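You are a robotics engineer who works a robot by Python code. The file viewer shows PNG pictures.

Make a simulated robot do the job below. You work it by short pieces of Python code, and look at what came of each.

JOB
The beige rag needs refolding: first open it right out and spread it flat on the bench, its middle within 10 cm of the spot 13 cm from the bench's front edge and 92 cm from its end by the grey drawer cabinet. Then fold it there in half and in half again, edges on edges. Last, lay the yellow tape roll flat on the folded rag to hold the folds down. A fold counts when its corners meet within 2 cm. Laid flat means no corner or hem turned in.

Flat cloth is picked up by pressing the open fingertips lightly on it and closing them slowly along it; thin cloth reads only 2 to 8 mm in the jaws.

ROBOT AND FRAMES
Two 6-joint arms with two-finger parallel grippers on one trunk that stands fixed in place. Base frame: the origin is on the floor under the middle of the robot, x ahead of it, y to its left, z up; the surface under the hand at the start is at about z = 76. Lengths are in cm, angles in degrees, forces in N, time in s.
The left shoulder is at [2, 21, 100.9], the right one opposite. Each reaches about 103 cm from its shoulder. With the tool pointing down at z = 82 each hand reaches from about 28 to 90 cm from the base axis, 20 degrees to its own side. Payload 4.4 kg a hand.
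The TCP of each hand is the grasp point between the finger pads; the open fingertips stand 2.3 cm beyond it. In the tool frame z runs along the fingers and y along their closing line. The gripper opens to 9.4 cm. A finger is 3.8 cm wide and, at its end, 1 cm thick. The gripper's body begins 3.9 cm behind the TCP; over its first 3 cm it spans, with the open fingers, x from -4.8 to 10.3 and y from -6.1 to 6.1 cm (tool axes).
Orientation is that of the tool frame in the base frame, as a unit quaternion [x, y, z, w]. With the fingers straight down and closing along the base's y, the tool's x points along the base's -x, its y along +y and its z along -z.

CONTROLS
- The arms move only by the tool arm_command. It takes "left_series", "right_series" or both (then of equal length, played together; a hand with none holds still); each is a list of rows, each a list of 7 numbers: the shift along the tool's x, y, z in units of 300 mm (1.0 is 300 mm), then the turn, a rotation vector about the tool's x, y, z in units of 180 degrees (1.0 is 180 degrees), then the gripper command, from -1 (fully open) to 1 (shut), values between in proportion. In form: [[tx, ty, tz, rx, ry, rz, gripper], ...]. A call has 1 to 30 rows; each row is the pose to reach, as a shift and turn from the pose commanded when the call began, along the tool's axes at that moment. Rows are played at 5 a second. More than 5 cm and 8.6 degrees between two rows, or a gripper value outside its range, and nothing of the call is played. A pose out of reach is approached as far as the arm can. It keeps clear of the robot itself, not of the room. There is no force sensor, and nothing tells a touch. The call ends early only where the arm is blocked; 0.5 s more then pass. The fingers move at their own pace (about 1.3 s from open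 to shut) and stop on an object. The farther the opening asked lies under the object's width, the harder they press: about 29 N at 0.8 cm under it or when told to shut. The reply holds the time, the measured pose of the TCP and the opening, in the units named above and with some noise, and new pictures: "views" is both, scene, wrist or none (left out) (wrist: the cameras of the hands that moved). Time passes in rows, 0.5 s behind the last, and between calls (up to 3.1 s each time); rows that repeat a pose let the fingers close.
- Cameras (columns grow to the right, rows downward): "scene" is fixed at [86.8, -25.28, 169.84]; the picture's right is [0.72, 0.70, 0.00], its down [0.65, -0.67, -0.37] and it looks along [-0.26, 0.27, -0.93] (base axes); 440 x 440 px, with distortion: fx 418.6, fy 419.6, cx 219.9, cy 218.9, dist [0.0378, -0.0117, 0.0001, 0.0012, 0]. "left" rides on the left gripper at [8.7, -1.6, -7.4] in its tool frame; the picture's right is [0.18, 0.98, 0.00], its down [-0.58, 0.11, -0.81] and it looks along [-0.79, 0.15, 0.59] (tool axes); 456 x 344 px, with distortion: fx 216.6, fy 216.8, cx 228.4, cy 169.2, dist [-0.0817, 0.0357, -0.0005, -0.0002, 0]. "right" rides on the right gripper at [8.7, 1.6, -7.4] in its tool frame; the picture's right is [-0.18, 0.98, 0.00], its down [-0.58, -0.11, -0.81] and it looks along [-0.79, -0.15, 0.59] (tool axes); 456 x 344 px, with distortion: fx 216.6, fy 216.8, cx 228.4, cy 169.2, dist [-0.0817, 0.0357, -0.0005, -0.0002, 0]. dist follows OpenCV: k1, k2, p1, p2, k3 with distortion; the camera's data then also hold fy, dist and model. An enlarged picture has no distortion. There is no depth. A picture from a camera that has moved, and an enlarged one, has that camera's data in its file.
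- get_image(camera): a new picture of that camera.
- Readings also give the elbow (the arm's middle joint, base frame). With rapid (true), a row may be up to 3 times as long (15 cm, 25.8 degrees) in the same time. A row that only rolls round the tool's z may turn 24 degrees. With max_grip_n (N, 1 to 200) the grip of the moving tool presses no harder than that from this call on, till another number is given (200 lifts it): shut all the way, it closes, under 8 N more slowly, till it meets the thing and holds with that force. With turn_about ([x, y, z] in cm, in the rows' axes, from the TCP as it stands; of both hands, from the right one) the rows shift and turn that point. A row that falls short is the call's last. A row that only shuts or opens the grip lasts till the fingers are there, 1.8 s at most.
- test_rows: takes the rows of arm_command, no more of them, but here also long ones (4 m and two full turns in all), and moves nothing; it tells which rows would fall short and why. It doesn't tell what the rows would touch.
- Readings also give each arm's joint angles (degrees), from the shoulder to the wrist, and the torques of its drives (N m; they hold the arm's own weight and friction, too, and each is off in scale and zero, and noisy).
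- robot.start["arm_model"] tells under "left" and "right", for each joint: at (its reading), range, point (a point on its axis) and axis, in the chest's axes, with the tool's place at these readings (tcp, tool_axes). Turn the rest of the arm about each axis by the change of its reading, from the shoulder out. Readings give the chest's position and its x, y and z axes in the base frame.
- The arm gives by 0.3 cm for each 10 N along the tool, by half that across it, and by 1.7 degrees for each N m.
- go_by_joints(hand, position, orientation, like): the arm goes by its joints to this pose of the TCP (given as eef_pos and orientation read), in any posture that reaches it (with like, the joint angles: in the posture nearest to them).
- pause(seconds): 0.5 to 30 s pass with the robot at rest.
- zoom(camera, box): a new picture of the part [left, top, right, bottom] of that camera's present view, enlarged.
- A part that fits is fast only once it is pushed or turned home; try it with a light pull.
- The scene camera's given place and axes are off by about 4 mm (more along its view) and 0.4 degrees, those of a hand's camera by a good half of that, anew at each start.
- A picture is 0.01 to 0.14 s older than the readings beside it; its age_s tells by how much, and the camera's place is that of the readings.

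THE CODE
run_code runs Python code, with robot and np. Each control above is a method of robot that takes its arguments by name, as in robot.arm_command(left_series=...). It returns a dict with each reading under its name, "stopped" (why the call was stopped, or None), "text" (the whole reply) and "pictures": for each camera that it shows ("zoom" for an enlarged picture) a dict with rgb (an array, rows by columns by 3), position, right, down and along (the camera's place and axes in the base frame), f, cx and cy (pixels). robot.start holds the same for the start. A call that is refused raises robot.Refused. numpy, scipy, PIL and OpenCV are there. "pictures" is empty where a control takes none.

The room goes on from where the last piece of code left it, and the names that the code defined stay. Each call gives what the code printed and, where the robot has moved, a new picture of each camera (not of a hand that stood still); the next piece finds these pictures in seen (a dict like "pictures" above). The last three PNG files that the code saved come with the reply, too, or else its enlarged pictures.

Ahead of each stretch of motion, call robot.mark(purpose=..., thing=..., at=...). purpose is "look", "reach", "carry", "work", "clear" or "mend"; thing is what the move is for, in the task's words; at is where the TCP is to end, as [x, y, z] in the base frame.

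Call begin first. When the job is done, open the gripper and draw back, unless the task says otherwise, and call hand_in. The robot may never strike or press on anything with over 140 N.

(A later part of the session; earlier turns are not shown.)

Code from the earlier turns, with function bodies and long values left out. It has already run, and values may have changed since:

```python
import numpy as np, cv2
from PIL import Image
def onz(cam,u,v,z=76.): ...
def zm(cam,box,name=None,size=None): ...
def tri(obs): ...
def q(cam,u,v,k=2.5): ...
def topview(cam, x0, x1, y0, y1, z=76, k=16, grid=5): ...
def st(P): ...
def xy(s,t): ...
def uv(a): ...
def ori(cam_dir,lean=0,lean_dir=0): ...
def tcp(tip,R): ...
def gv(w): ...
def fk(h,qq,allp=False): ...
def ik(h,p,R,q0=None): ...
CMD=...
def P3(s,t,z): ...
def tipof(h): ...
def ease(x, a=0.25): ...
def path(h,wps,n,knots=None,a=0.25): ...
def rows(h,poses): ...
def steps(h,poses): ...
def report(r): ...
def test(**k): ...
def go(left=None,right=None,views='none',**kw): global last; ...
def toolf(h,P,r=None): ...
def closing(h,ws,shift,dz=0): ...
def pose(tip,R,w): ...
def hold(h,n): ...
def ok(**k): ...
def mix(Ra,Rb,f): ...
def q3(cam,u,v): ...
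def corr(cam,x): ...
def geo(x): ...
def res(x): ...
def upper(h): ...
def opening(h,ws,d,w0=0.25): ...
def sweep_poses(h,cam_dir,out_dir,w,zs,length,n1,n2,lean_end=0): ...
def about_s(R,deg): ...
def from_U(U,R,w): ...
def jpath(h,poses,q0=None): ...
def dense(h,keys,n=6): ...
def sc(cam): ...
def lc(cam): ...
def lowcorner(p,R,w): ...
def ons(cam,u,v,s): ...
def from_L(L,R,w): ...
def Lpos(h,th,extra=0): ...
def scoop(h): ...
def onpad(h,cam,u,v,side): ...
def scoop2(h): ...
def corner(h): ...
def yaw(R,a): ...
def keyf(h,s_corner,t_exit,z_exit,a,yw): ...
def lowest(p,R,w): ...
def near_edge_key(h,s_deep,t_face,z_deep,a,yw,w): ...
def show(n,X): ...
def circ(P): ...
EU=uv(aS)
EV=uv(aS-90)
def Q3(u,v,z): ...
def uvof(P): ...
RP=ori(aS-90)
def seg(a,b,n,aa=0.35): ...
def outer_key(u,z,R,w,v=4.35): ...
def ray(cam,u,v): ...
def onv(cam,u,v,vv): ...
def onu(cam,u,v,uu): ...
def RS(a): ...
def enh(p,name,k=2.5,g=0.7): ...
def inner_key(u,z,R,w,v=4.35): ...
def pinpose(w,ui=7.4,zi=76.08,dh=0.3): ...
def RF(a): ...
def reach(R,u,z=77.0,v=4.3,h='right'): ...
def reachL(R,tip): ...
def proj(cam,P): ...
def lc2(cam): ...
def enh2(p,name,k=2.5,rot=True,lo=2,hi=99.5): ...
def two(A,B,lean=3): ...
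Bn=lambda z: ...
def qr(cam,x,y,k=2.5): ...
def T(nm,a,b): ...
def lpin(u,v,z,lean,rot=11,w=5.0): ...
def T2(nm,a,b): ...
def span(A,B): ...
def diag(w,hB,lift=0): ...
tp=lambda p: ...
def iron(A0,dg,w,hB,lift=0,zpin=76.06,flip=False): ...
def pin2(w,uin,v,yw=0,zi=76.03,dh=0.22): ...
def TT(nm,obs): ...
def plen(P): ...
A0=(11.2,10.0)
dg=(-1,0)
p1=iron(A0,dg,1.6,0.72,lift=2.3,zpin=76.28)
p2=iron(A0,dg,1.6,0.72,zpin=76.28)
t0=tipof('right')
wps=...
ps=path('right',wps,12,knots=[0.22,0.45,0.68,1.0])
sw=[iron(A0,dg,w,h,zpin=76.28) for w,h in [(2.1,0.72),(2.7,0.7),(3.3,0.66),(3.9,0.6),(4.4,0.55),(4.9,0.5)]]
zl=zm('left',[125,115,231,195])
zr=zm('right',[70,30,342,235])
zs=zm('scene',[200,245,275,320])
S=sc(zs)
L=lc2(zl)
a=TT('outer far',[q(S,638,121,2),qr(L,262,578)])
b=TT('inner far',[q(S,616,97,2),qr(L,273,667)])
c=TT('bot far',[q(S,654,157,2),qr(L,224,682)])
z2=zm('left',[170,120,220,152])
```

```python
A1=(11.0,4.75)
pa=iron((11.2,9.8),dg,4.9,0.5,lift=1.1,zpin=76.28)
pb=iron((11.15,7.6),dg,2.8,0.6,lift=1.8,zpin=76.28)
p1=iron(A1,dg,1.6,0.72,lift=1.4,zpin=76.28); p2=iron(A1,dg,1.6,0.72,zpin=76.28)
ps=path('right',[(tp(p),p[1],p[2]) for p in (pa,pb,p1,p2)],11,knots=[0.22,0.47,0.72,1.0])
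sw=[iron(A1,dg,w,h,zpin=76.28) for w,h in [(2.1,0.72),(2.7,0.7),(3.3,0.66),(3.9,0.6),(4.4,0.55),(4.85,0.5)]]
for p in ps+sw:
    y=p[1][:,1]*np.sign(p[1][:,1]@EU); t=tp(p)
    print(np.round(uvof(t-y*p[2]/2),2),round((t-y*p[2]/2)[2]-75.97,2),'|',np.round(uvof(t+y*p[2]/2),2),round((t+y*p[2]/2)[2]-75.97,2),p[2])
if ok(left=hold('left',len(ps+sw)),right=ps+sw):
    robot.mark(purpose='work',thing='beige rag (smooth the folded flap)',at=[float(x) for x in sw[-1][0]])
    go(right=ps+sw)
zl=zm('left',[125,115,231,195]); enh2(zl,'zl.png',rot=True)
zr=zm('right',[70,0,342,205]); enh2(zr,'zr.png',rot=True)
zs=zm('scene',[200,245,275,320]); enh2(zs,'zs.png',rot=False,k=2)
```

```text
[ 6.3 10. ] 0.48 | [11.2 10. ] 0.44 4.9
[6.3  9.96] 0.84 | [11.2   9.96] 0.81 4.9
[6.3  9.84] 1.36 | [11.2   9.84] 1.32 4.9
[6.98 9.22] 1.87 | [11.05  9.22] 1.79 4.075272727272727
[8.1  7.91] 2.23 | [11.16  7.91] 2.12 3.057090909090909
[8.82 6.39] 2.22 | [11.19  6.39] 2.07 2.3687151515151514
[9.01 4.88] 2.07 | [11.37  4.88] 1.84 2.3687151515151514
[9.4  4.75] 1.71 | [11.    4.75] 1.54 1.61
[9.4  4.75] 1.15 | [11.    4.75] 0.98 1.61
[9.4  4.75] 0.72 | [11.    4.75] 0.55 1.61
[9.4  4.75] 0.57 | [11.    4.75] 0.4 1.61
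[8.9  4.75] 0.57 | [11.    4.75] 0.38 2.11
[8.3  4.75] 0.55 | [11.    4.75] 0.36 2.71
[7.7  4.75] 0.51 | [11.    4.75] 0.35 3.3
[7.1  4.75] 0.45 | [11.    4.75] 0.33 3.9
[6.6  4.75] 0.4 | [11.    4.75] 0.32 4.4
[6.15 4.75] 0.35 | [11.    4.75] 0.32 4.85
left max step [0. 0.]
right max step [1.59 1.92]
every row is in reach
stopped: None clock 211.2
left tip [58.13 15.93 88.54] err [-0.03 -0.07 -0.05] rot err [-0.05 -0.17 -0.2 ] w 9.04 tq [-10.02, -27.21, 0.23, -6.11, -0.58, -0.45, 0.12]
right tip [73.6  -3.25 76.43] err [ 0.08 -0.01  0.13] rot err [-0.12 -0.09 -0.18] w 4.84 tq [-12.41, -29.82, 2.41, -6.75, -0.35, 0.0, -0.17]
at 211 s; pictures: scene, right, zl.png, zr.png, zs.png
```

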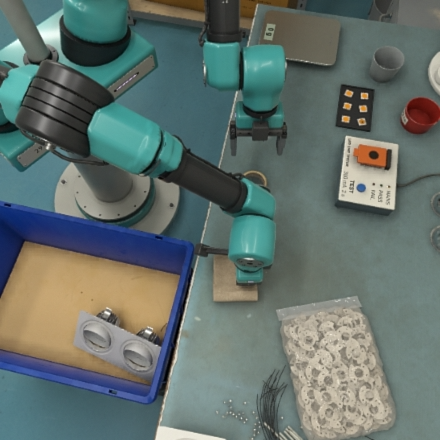

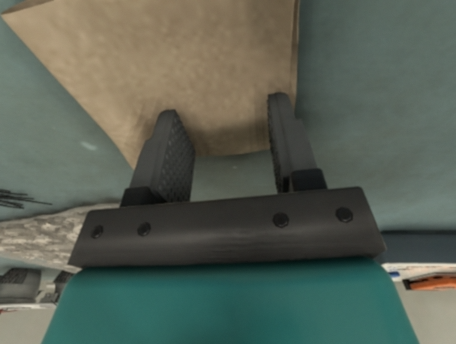

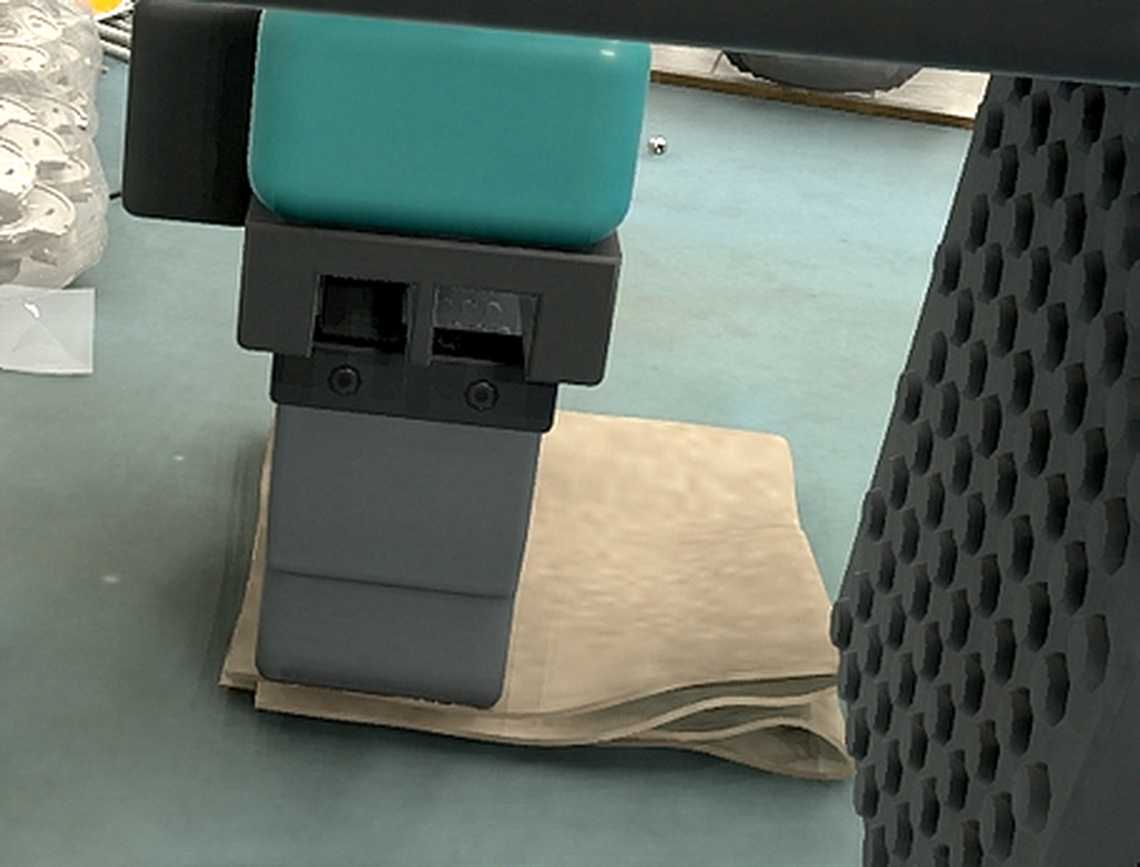

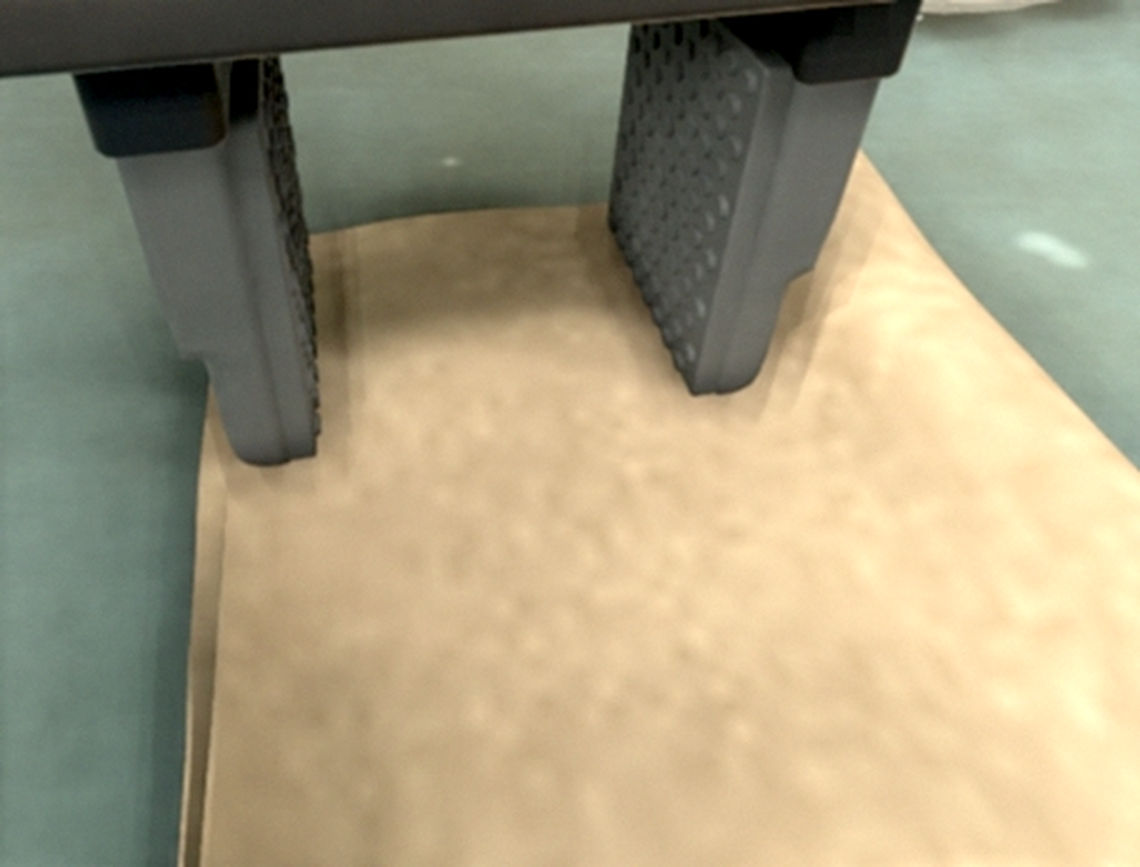

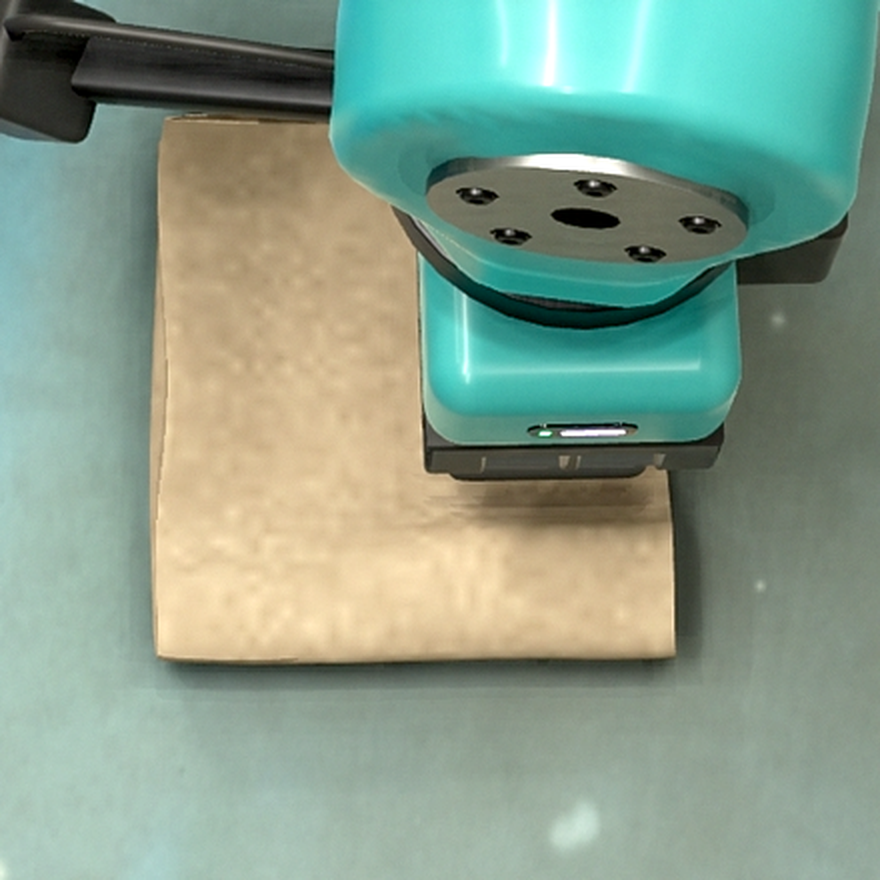

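```python
S=sc(zs); L=lc2(zl)
def meas0(L,S,pl,ps_):
    for nm,(x,y),h in pl: print('L',nm,np.round(uvof(onz(*qr(L,x,y),75.97+h)),2))
    for nm,(x,y),h in ps_: print('S',nm,np.round(uvof(onz(*q(S,x,y,2),75.97+h)),2))
meas0(L,S,[('bot far',(220,686),0.05),('inner far',(256,708),0.3),('hinge near',(786,437),1.0)],[('near flap',(165,120),1.6),('hinge near',(158,657),1.0),('hinge far',(675,657),1.1)])
z2=zm('left',[170,120,220,152]); enh2(z2,'z2a.png',rot=True)
t0=tipof('right'); Rr=CMD['right']['R']; w=CMD['right']['w']
ps=path('right',[(t0+1.3*EU+np.array([0,0,-0.02]),Rr,w)],4)
if ok(left=hold('left',4),right=ps):
    robot.mark(purpose='carry',thing='folded beige rag (slide nearer the spot)',at=[float(x) for x in ps[-1][0]+2.2*EU])
    go(right=ps)
zl=zm('left',[125,115,231,195]); enh2(zl,'zl.png',rot=True)
zs=zm('scene',[200,245,275,320]); enh2(zs,'zs.png',rot=False,k=2)
```

```text
L bot far [5.5  2.31]
L inner far [4.58 2.94]
L hinge near [15.84 12.31]
S near flap [ 5.21 11.87]
S hinge near [15.6 12.1]
S hinge far [15.76  2.33]
left max step [0. 0.]
right max step [0.43 0.  ]
every row is in reach
stopped: None clock 212.4
left tip [58.13 15.93 88.53] err [-0.03 -0.07 -0.06] rot err [-0.05 -0.17 -0.2 ] w 9.04 tq [-9.78, -27.25, 0.49, -6.76, -0.61, -0.41, 0.12]
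right tip [74.5  -4.2  76.46] err [ 0.06 -0.04  0.18] rot err [ 0.03 -0.16 -0.18] w 4.84 tq [-10.58, -30.19, 2.62, -7.55, -0.61, 0.12, -0.17]
at 212 s; pictures: scene, right, z2a.png, zl.png, zs.png
```

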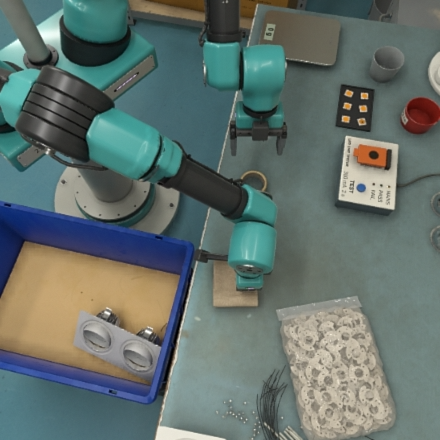

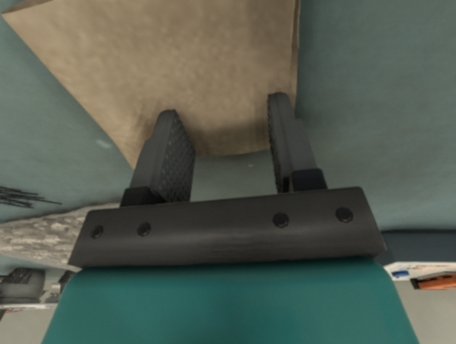

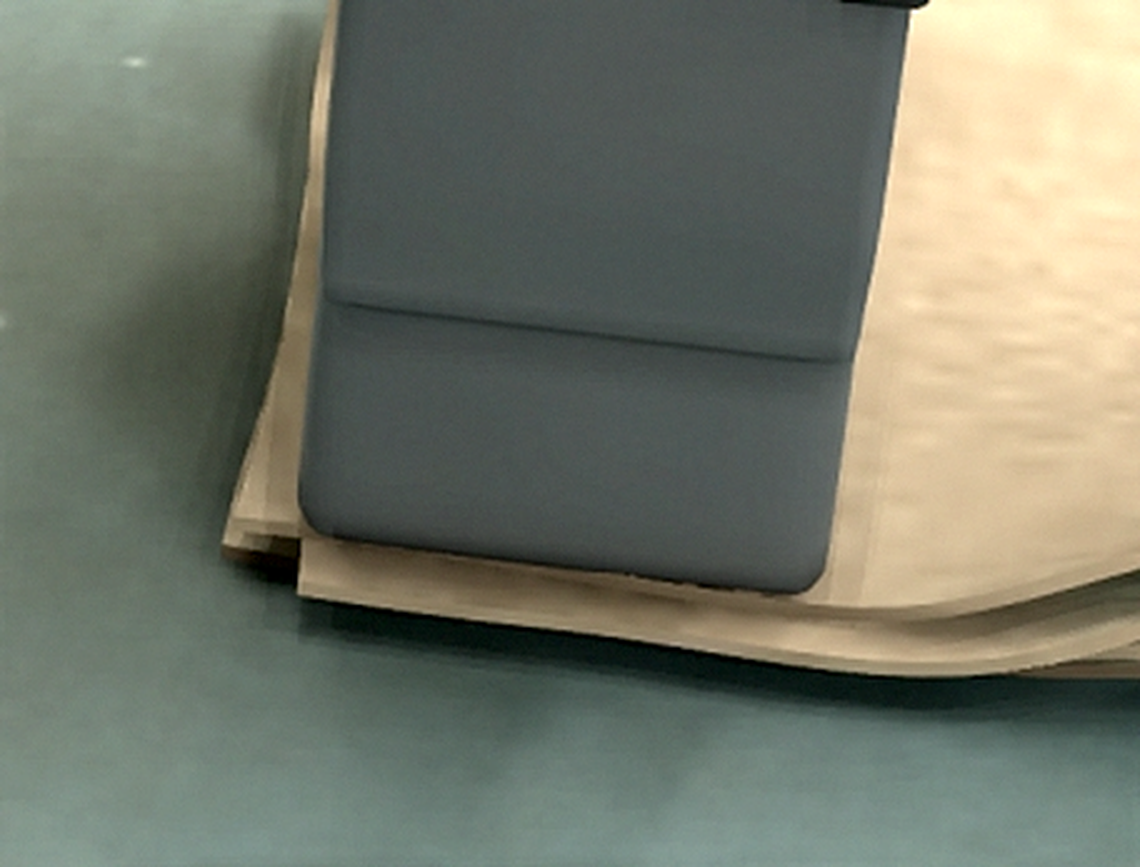

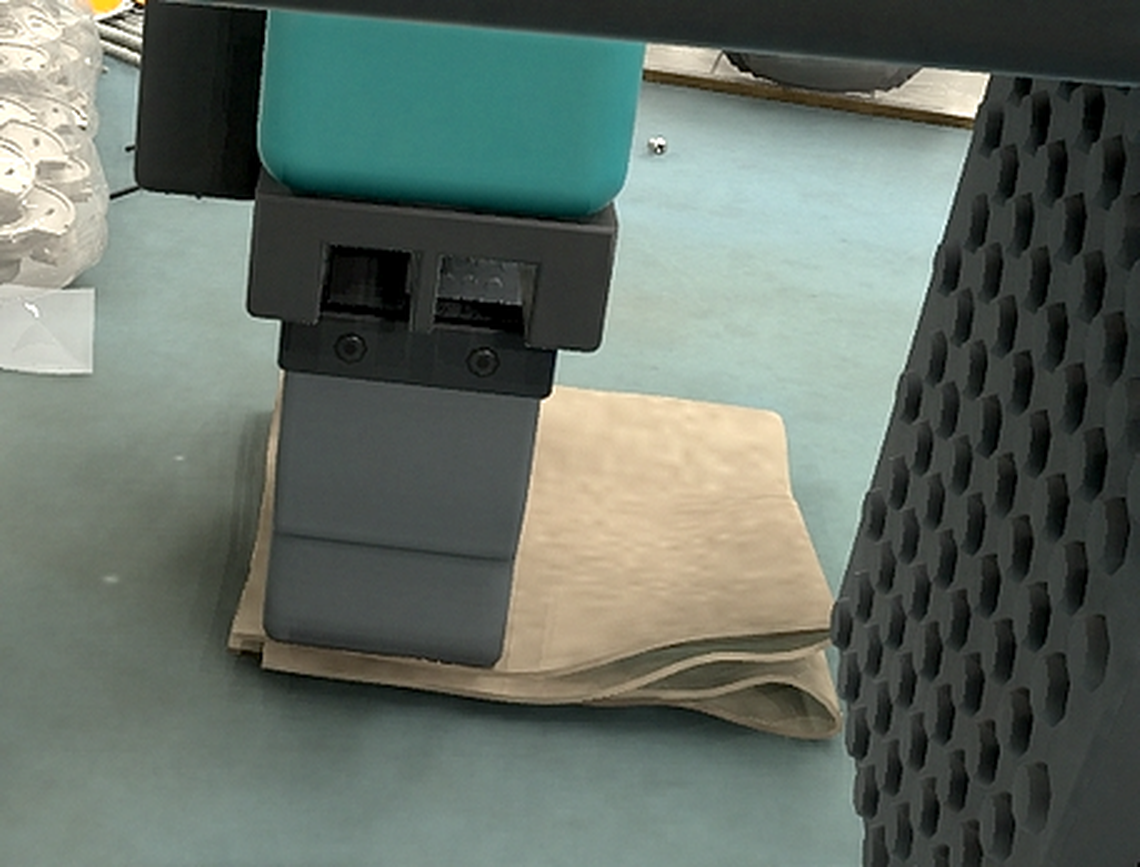

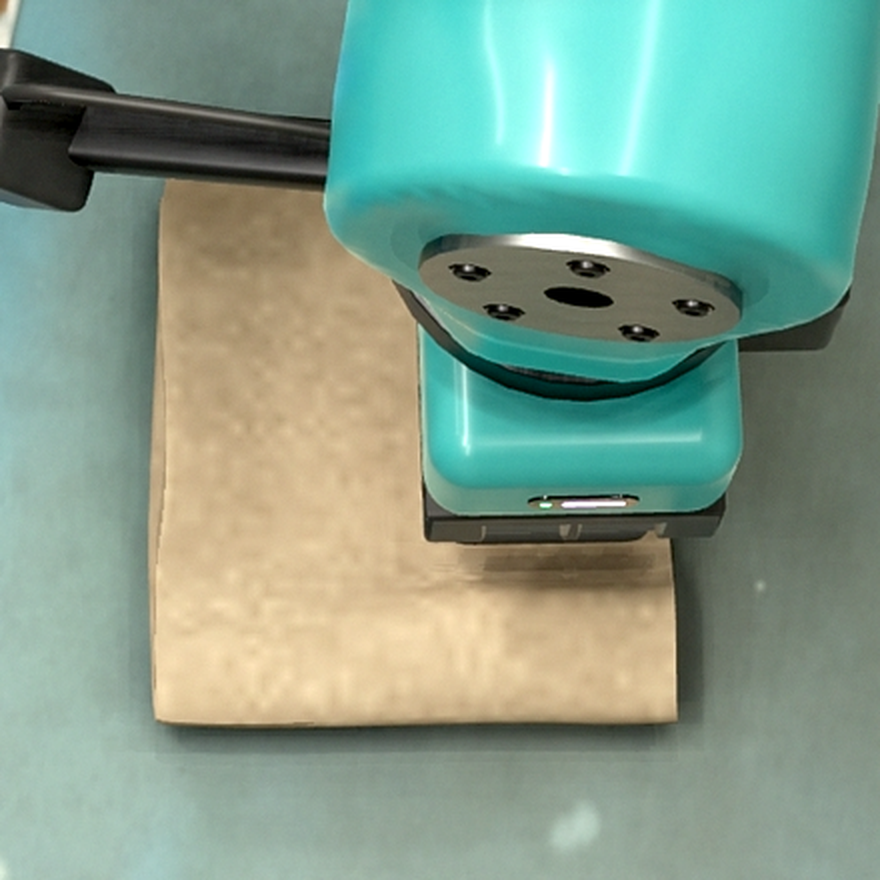

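```python
t0=tipof('right'); Rr=CMD['right']['R']; w=CMD['right']['w']
ps=path('right',[(t0+2.3*EU,Rr,w)],5)
t1=t0+2.3*EU
if ok(left=hold('left',5),right=ps):
    go(right=ps)
    ps=path('right',[(t1+np.array([0,0,2.2]),RP,w),(Q3(13.5,7.5,81.5),RP,w),(Q3(16,12,84),RP,w)],8,knots=[0.33,0.65,1.0])
    if ok(left=hold('left',8),right=ps):
        robot.mark(purpose='clear',thing='folded beige rag',at=[float(x) for x in ps[-1][0]])
        go(right=ps)
zl=zm('left',[125,115,231,195]); enh2(zl,'zl.png',rot=True)
zr=zm('right',[130,20,400,224]); enh2(zr,'zr.png',rot=True)
zs=zm('scene',[200,250,275,325]); enh2(zs,'zs.png',rot=False,k=2)
```

```text
left max step [0. 0.]
right max step [0.61 0.  ]
every row is in reach
stopped: None clock 213.9
left tip [58.13 15.94 88.54] err [-0.03 -0.06 -0.05] rot err [-0.05 -0.17 -0.2 ] w 9.04 tq [-10.11, -27.14, 0.06, -6.8, -0.53, -0.37, 0.09]
right tip [76.06 -5.83 76.5 ] err [-0.01 -0.05  0.22] rot err [-0.01 -0.05 -0.07] w 4.84 tq [-11.07, -29.97, 2.74, -7.89, -0.6, 0.1, -0.25]
left max step [0. 0.]
right max step [2.59 0.2 ]
every row is in reach
stopped: None clock 215.8
left tip [58.13 15.94 88.53] err [-0.03 -0.06 -0.06] rot err [-0.05 -0.17 -0.2 ] w 9.04 tq [-10.44, -26.63, 0.19, -6.87, -0.58, -0.39, 0.11]
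right tip [ 73.82 -13.55  83.95] err [ 0.15  0.07 -0.05] rot err [-0.06 -0.15  0.18] w 4.88 tq [-11.53, -31.27, 2.66, -8.86, -0.88, 0.18, -0.25]
at 216 s; pictures: scene, right, zl.png, zr.png, zs.png
```

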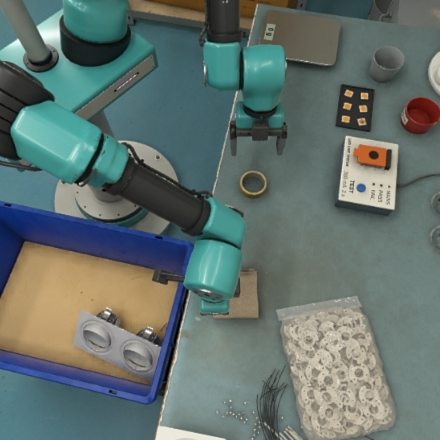

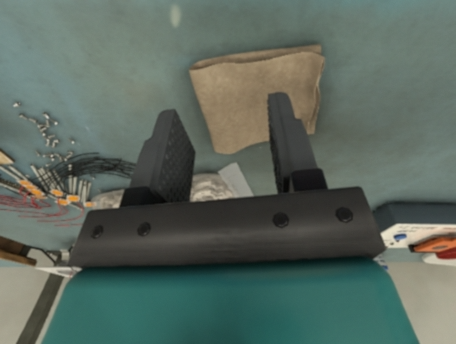

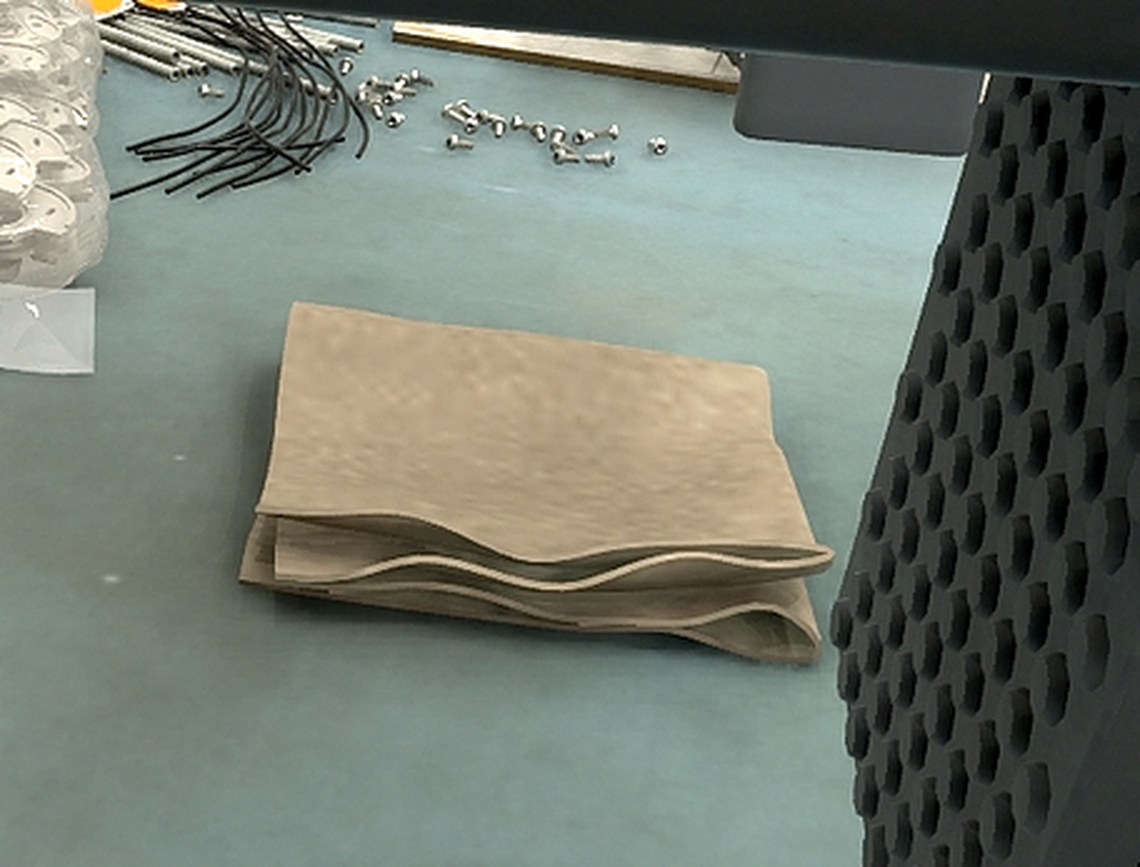

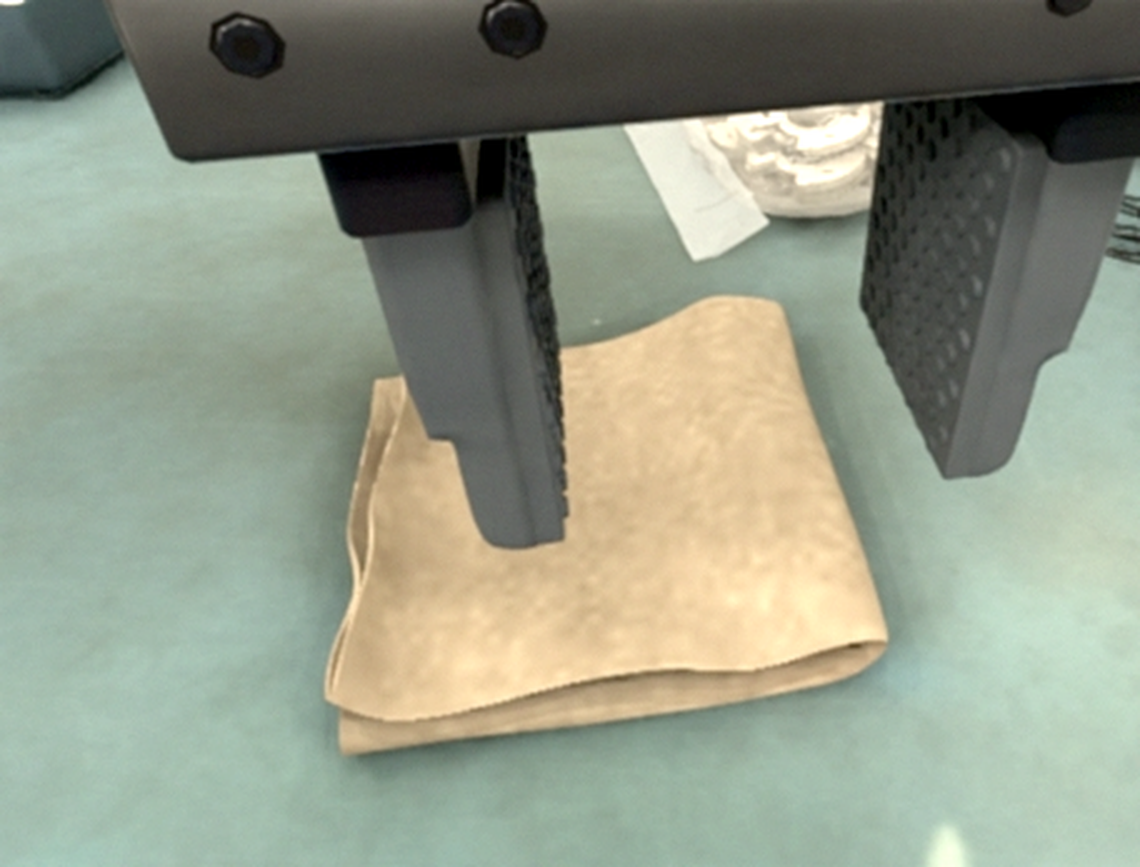

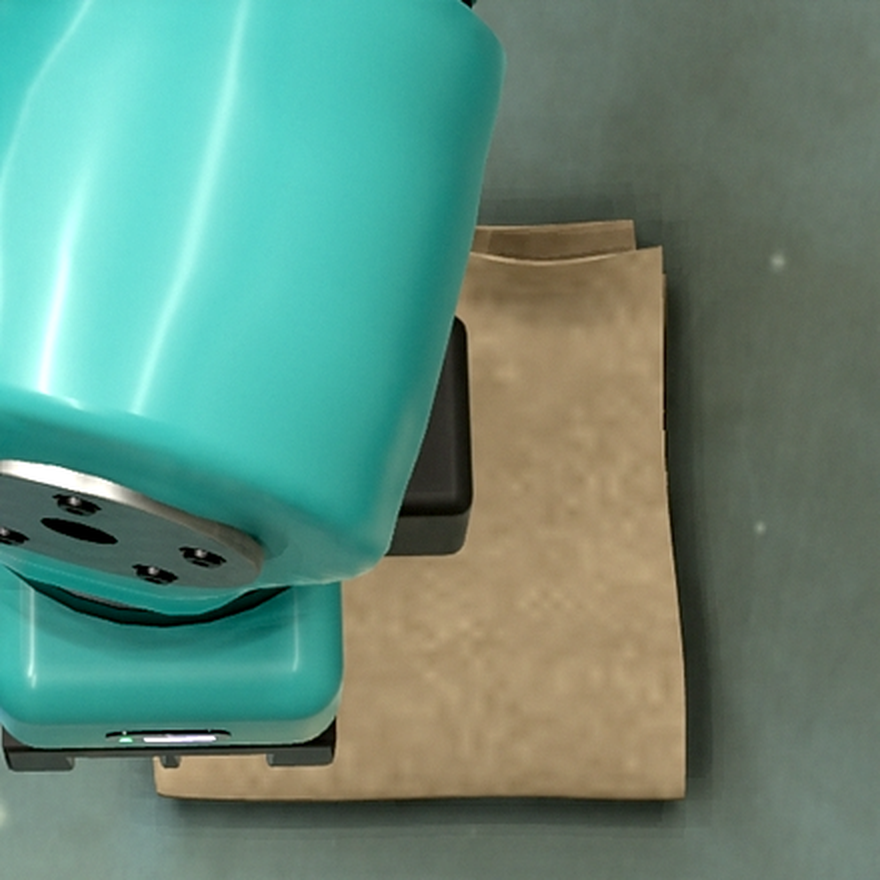

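```python
S=sc(zs); L=lc2(zl)
a=TT('outer far',[q(S,662,246,2),qr(L,258,510)])
b=TT('inner far',[q(S,633,220,2),qr(L,275,577),qr(zr,375,379)])
c=onz(*qr(L,239,581),76.02); print('bot far',np.round(uvof(c),2))
n1=TT('near flap',[qr(L,834,555),qr(zr,327,695)])
n2=TT('near base',[qr(L,821,652),qr(zr,342,753)])
TT('hinge far',[q(S,685,797,2),qr(L,295,303),qr(zr,780,304)])
TT('hinge near',[q(S,159,794,2),qr(L,767,370),qr(zr,887,642)])
print(np.linalg.norm(a-b),np.linalg.norm(a-c),np.linalg.norm(b-c),np.linalg.norm(n1-n2))
z2=zm('left',[180,130,220,160]); enh2(z2,'z2.png',rot=True)
z3=zm('left',[148,125,188,155]); enh2(z3,'z3.png',rot=True)
```

```text
outer far [9.02 2.41] 1.49 [0.11, 0.11]
inner far [8.31 2.81] 0.71 [0.05, 0.15, 0.13]
bot far [9.04 2.3 ]
near flap [ 8.96 11.93] 2.0 [0.1, 0.1]
near base [ 8.82 12.04] 0.22 [0.04, 0.04]
hinge far [19.47  2.41] 1.31 [0.06, 0.11, 0.06]
hinge near [19.25 12.23] 1.01 [0.12, 0.13, 0.05]
1.1298121775397083 1.44350609067804 1.1110272238050851 1.7895935734645607
at 216 s; pictures: z2.png, z3.png
```

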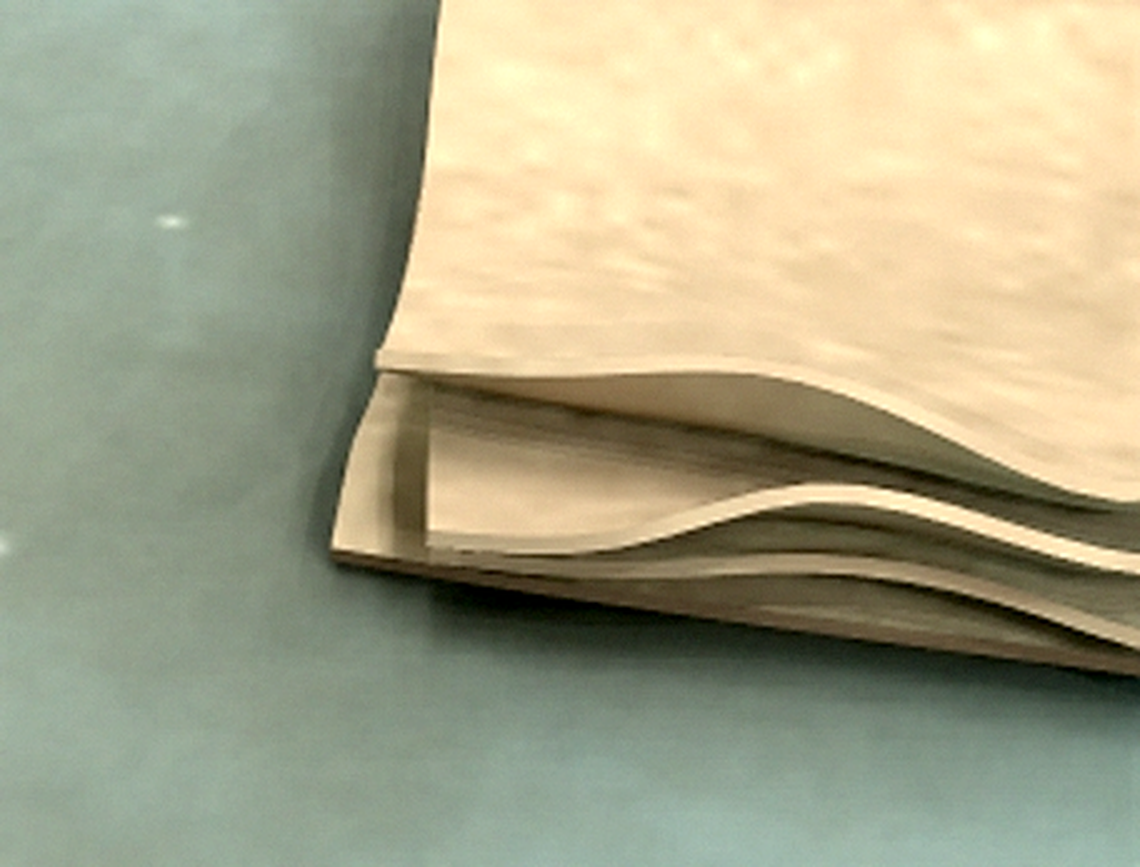

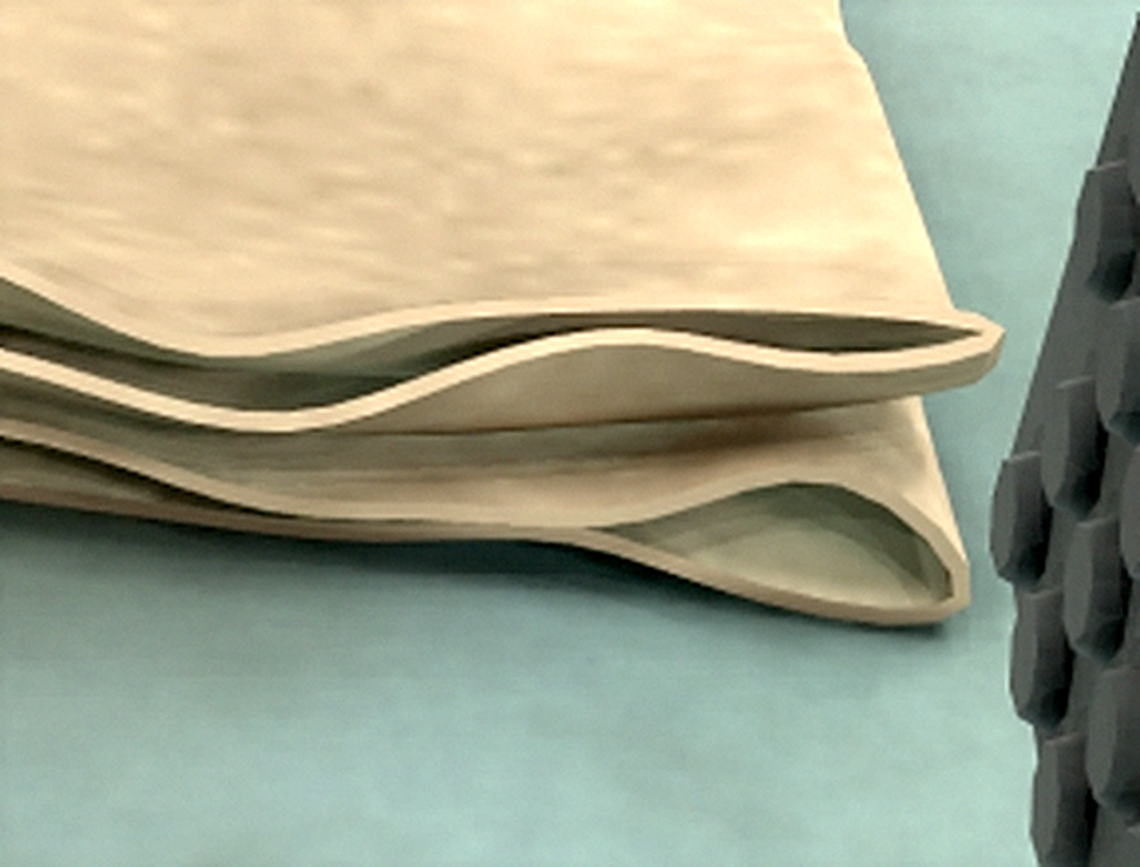

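```python
ts=zm('scene',[230,160,278,208]); enh2(ts,'ts.png',rot=False,k=2)
r=robot.get_image(camera='left'); Image.fromarray(r['pictures']['left']['rgb']).resize((912,688),Image.LANCZOS).save('left.png')
print(proj(r['pictures']['left'],[60.35,13.8,77.2]))
x,y=proj(r['pictures']['left'],[60.35,13.8,77.2])
tl=zm('left',[int(x-66),max(int(y-50),0),int(x+66),max(int(y-50),0)+100]); enh2(tl,'tl.png',rot=True)
```

```text
(np.float64(227.65378864696945), np.float64(37.83921732322281))
at 216 s; pictures: ts.png, left.png, tl.png
```

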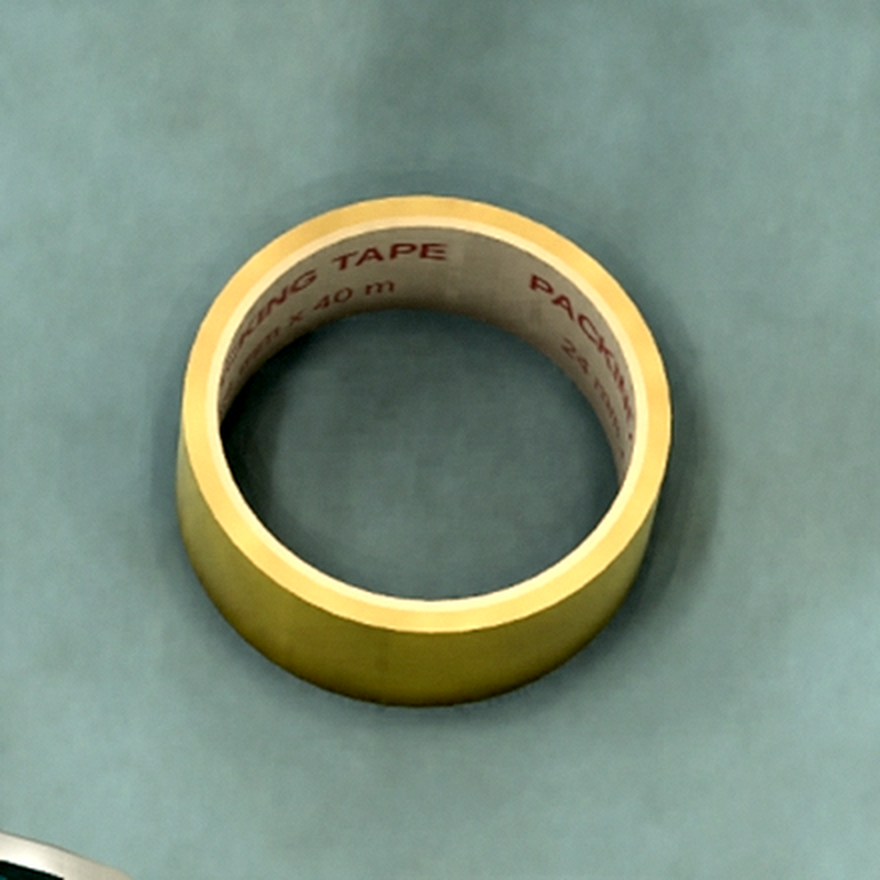

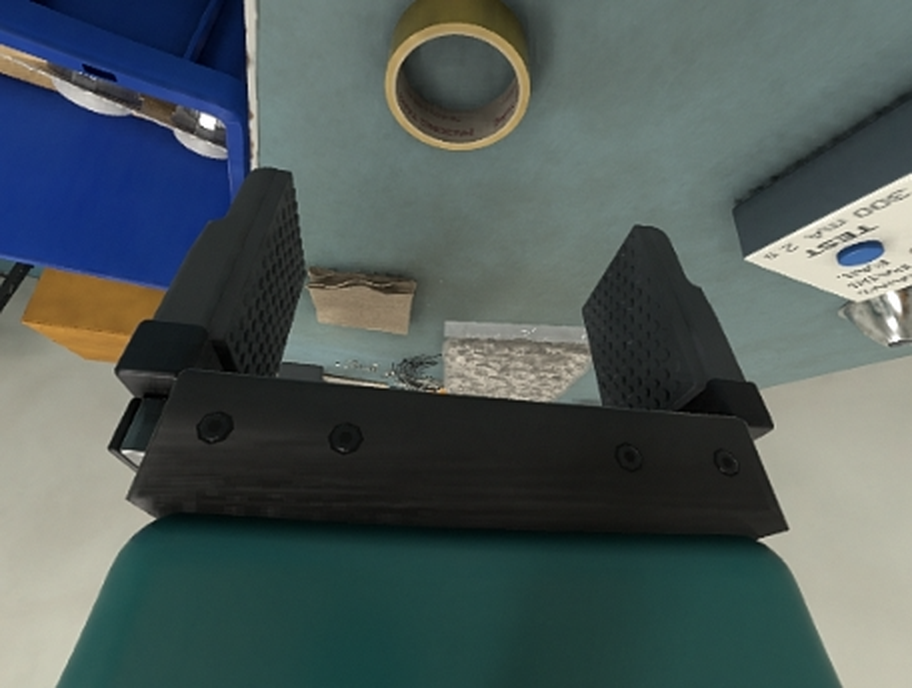

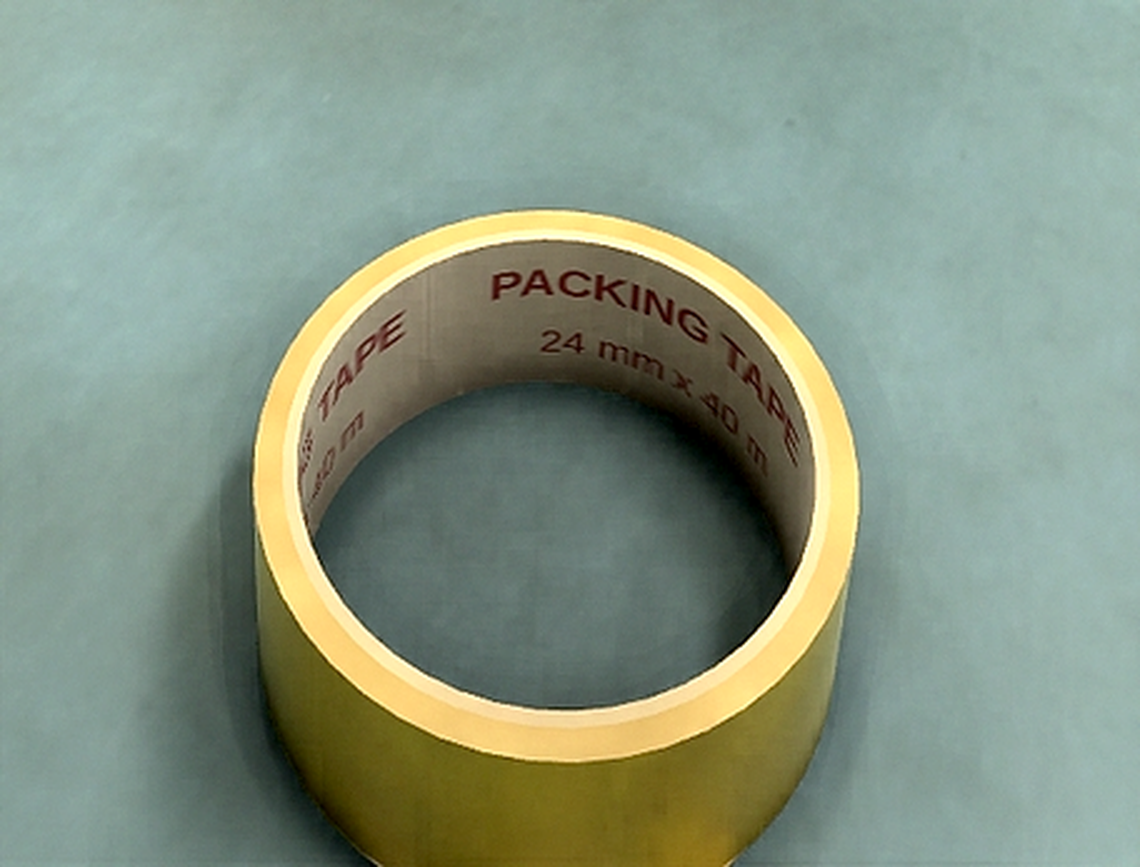

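```python
def circ(P):
    P=np.array(P)[:,:2]; A=np.c_[2*P,np.ones(len(P))]; s=np.linalg.lstsq(A,(P**2).sum(1),rcond=None)[0]
    r=np.sqrt(s[2]+s[0]**2+s[1]**2); return s[:2],r,np.abs(np.linalg.norm(P-s[:2],axis=1)-r).max()
ps_=[(420,195),(183,405),(671,420),(428,632),(255,255),(595,260),(600,570),(250,560)]
pl_=[(550,209),(253,480),(860,495),(560,762),(345,285),(770,295),(770,690),(335,675)]
for nm,cam,pp,f in [('scene',sc(ts),ps_,lambda c,x,y:q(c,x,y,2)),('left corr',lc2(tl),pl_,qr),('left lc',lc(tl),pl_,qr),('left raw',tl,pl_,qr)]:
    print(nm,circ([onz(*f(cam,x,y),75.97+2.4) for x,y in pp]))
for lean in (0,5,8):
    R=ori(135,lean,135)
    print(lean); 
    p=[pose(Q3(13.3,7.3,z),R,7.5) for z in (82,77.6)]
    print(robot.test_rows(left_series=rows('left',p),right_series=rows('right',[pose(Q3(23,25,88),RP,9.0)]*2))['text'])
```

```text
scene (array([60.17, 13.77]), np.float64(3.2509949871920156), np.float64(0.01571258261071895))
left corr (array([60.04, 13.7 ]), np.float64(3.2107167362581444), np.float64(0.03958847753059258))
left lc (array([60.43, 13.77]), np.float64(3.2619499885324346), np.float64(0.04022018896037283))
left raw (array([60.23, 14.02]), np.float64(3.248567699715649), np.float64(0.04005518392096885))
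0
every row is in reach
5
every row is in reach
8
every row is in reach
at 216 s; pictures: scene
```

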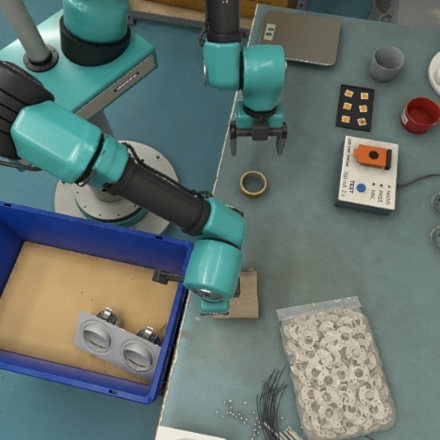

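```python
RT=ori(135,3,135); TC=np.array([60.25,13.8,77.07])
pl=path('left',[(TC+np.array([-0.3,0.3,4.2]),RT,9.0),(TC,RT,9.0)],11,knots=[0.58,1.0])
pr=path('right',[(Q3(23,25,88),RP,9.0)],11)
if ok(left=pl,right=pr):
    robot.mark(purpose='reach',thing='yellow tape roll',at=[float(x) for x in pl[-1][0]])
    go(left=pl,right=pr)
tl=zm('left',[90,0,370,212]); enh2(tl,'tl.png',rot=True)
zs=zm('scene',[200,250,275,325]); enh2(zs,'zs.png',rot=False,k=2)
```

```text
left max step [1.69 2.51]
right max step [1.85 0.  ]
every row is in reach
stopped: None clock 218.5
left tip [60.23 13.75 76.84] err [-0.02 -0.06 -0.23] rot err [ 0.07 -0.13 -0.07] w 9.04 tq [-12.12, -32.81, 0.54, -5.07, -0.39, -0.04, 0.0]
right tip [ 69.43 -27.77  87.95] err [-0.01  0.01 -0.05] rot err [-0.36 -0.03 -0.07] w 9.01 tq [-11.14, -27.91, 2.6, -8.17, -0.84, -0.05, -0.18]
at 218 s; pictures: scene, right, left, tl.png, zs.png
```

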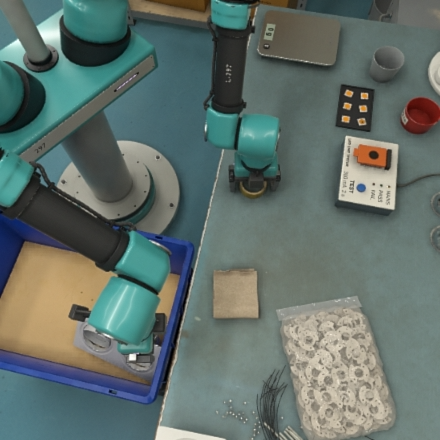

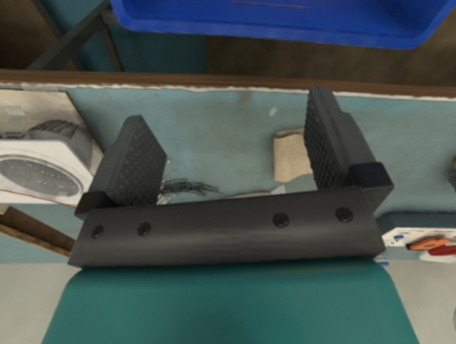

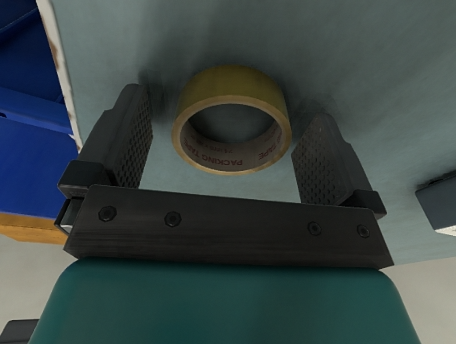

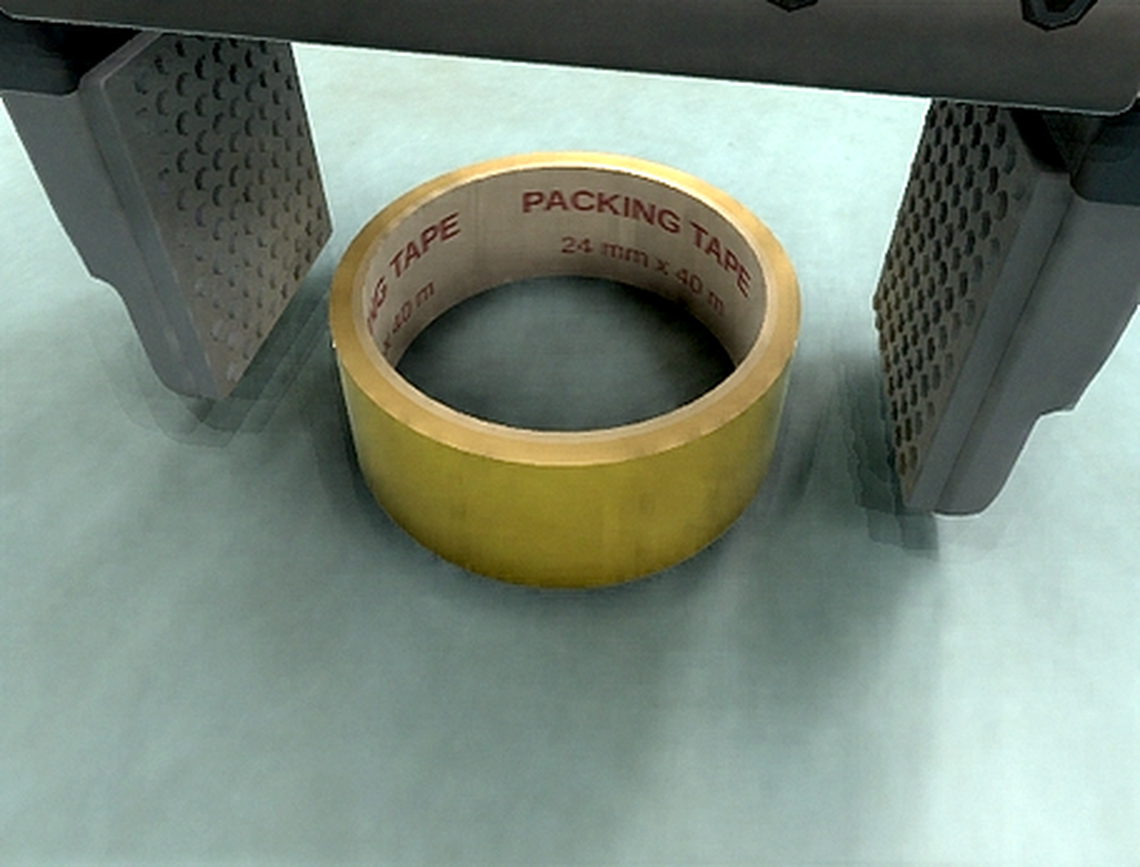

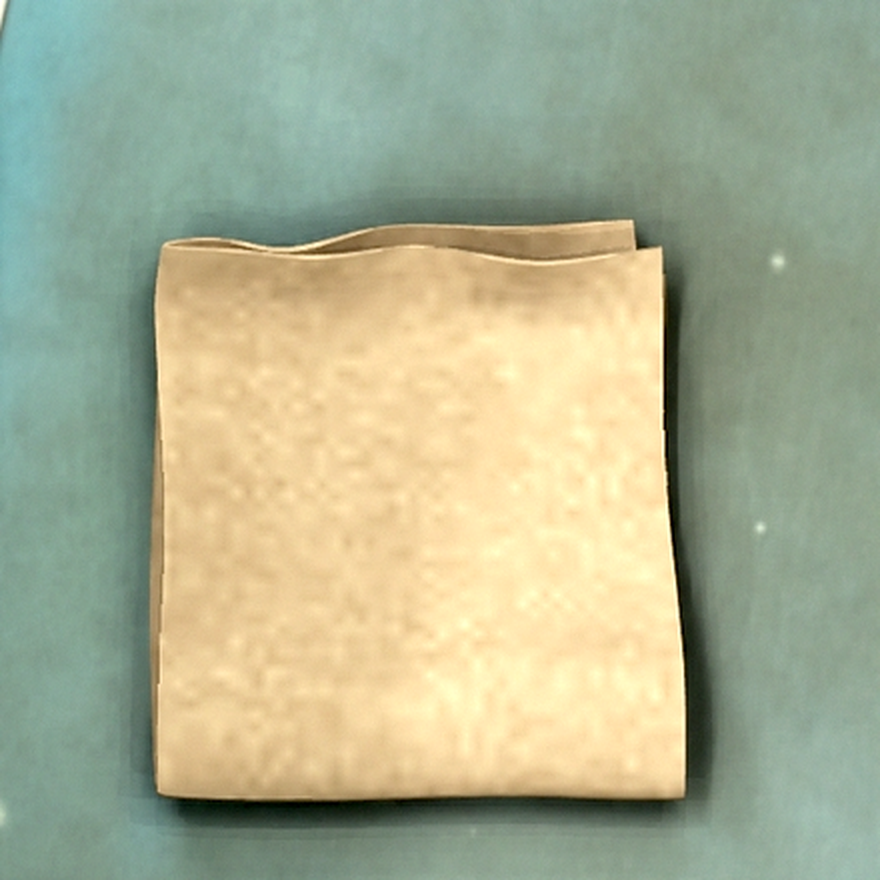

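```python
pl_=[(565,151),(330,315),(801,310),(560,464),(400,195),(735,195),(735,420),(390,412)]
print('ring (raw cam)',circ([onz(*qr(tl,x,y),75.97+2.4) for x,y in pl_]))
p=[(CMD['left']['p'].copy(),RT,0.0)]
robot.mark(purpose='reach',thing='yellow tape roll',at=[float(x) for x in p[0][0]])
go(left=p,max_grip_n=14)
tl=zm('left',[90,0,370,212]); enh2(tl,'tl.png',rot=True)
```

```text
ring (raw cam) (array([59.98, 13.86]), np.float64(3.251639555558368), np.float64(0.03660187670176063))
stopped: None clock 220.0
left tip [60.23 13.74 76.88] err [-0.02 -0.07 -0.19] rot err [ 0.07 -0.13 -0.07] w 6.29 tq [-11.39, -32.19, -0.01, -5.01, -0.47, -0.09, 0.12]
right tip [ 69.44 -27.76  87.95] err [ 0.    0.02 -0.05] rot err [-0.36 -0.03 -0.07] w 9.01 tq [-11.12, -28.53, 2.57, -8.46, -0.76, 0.07, -0.2]
at 220 s; pictures: scene, left, tl.png
```

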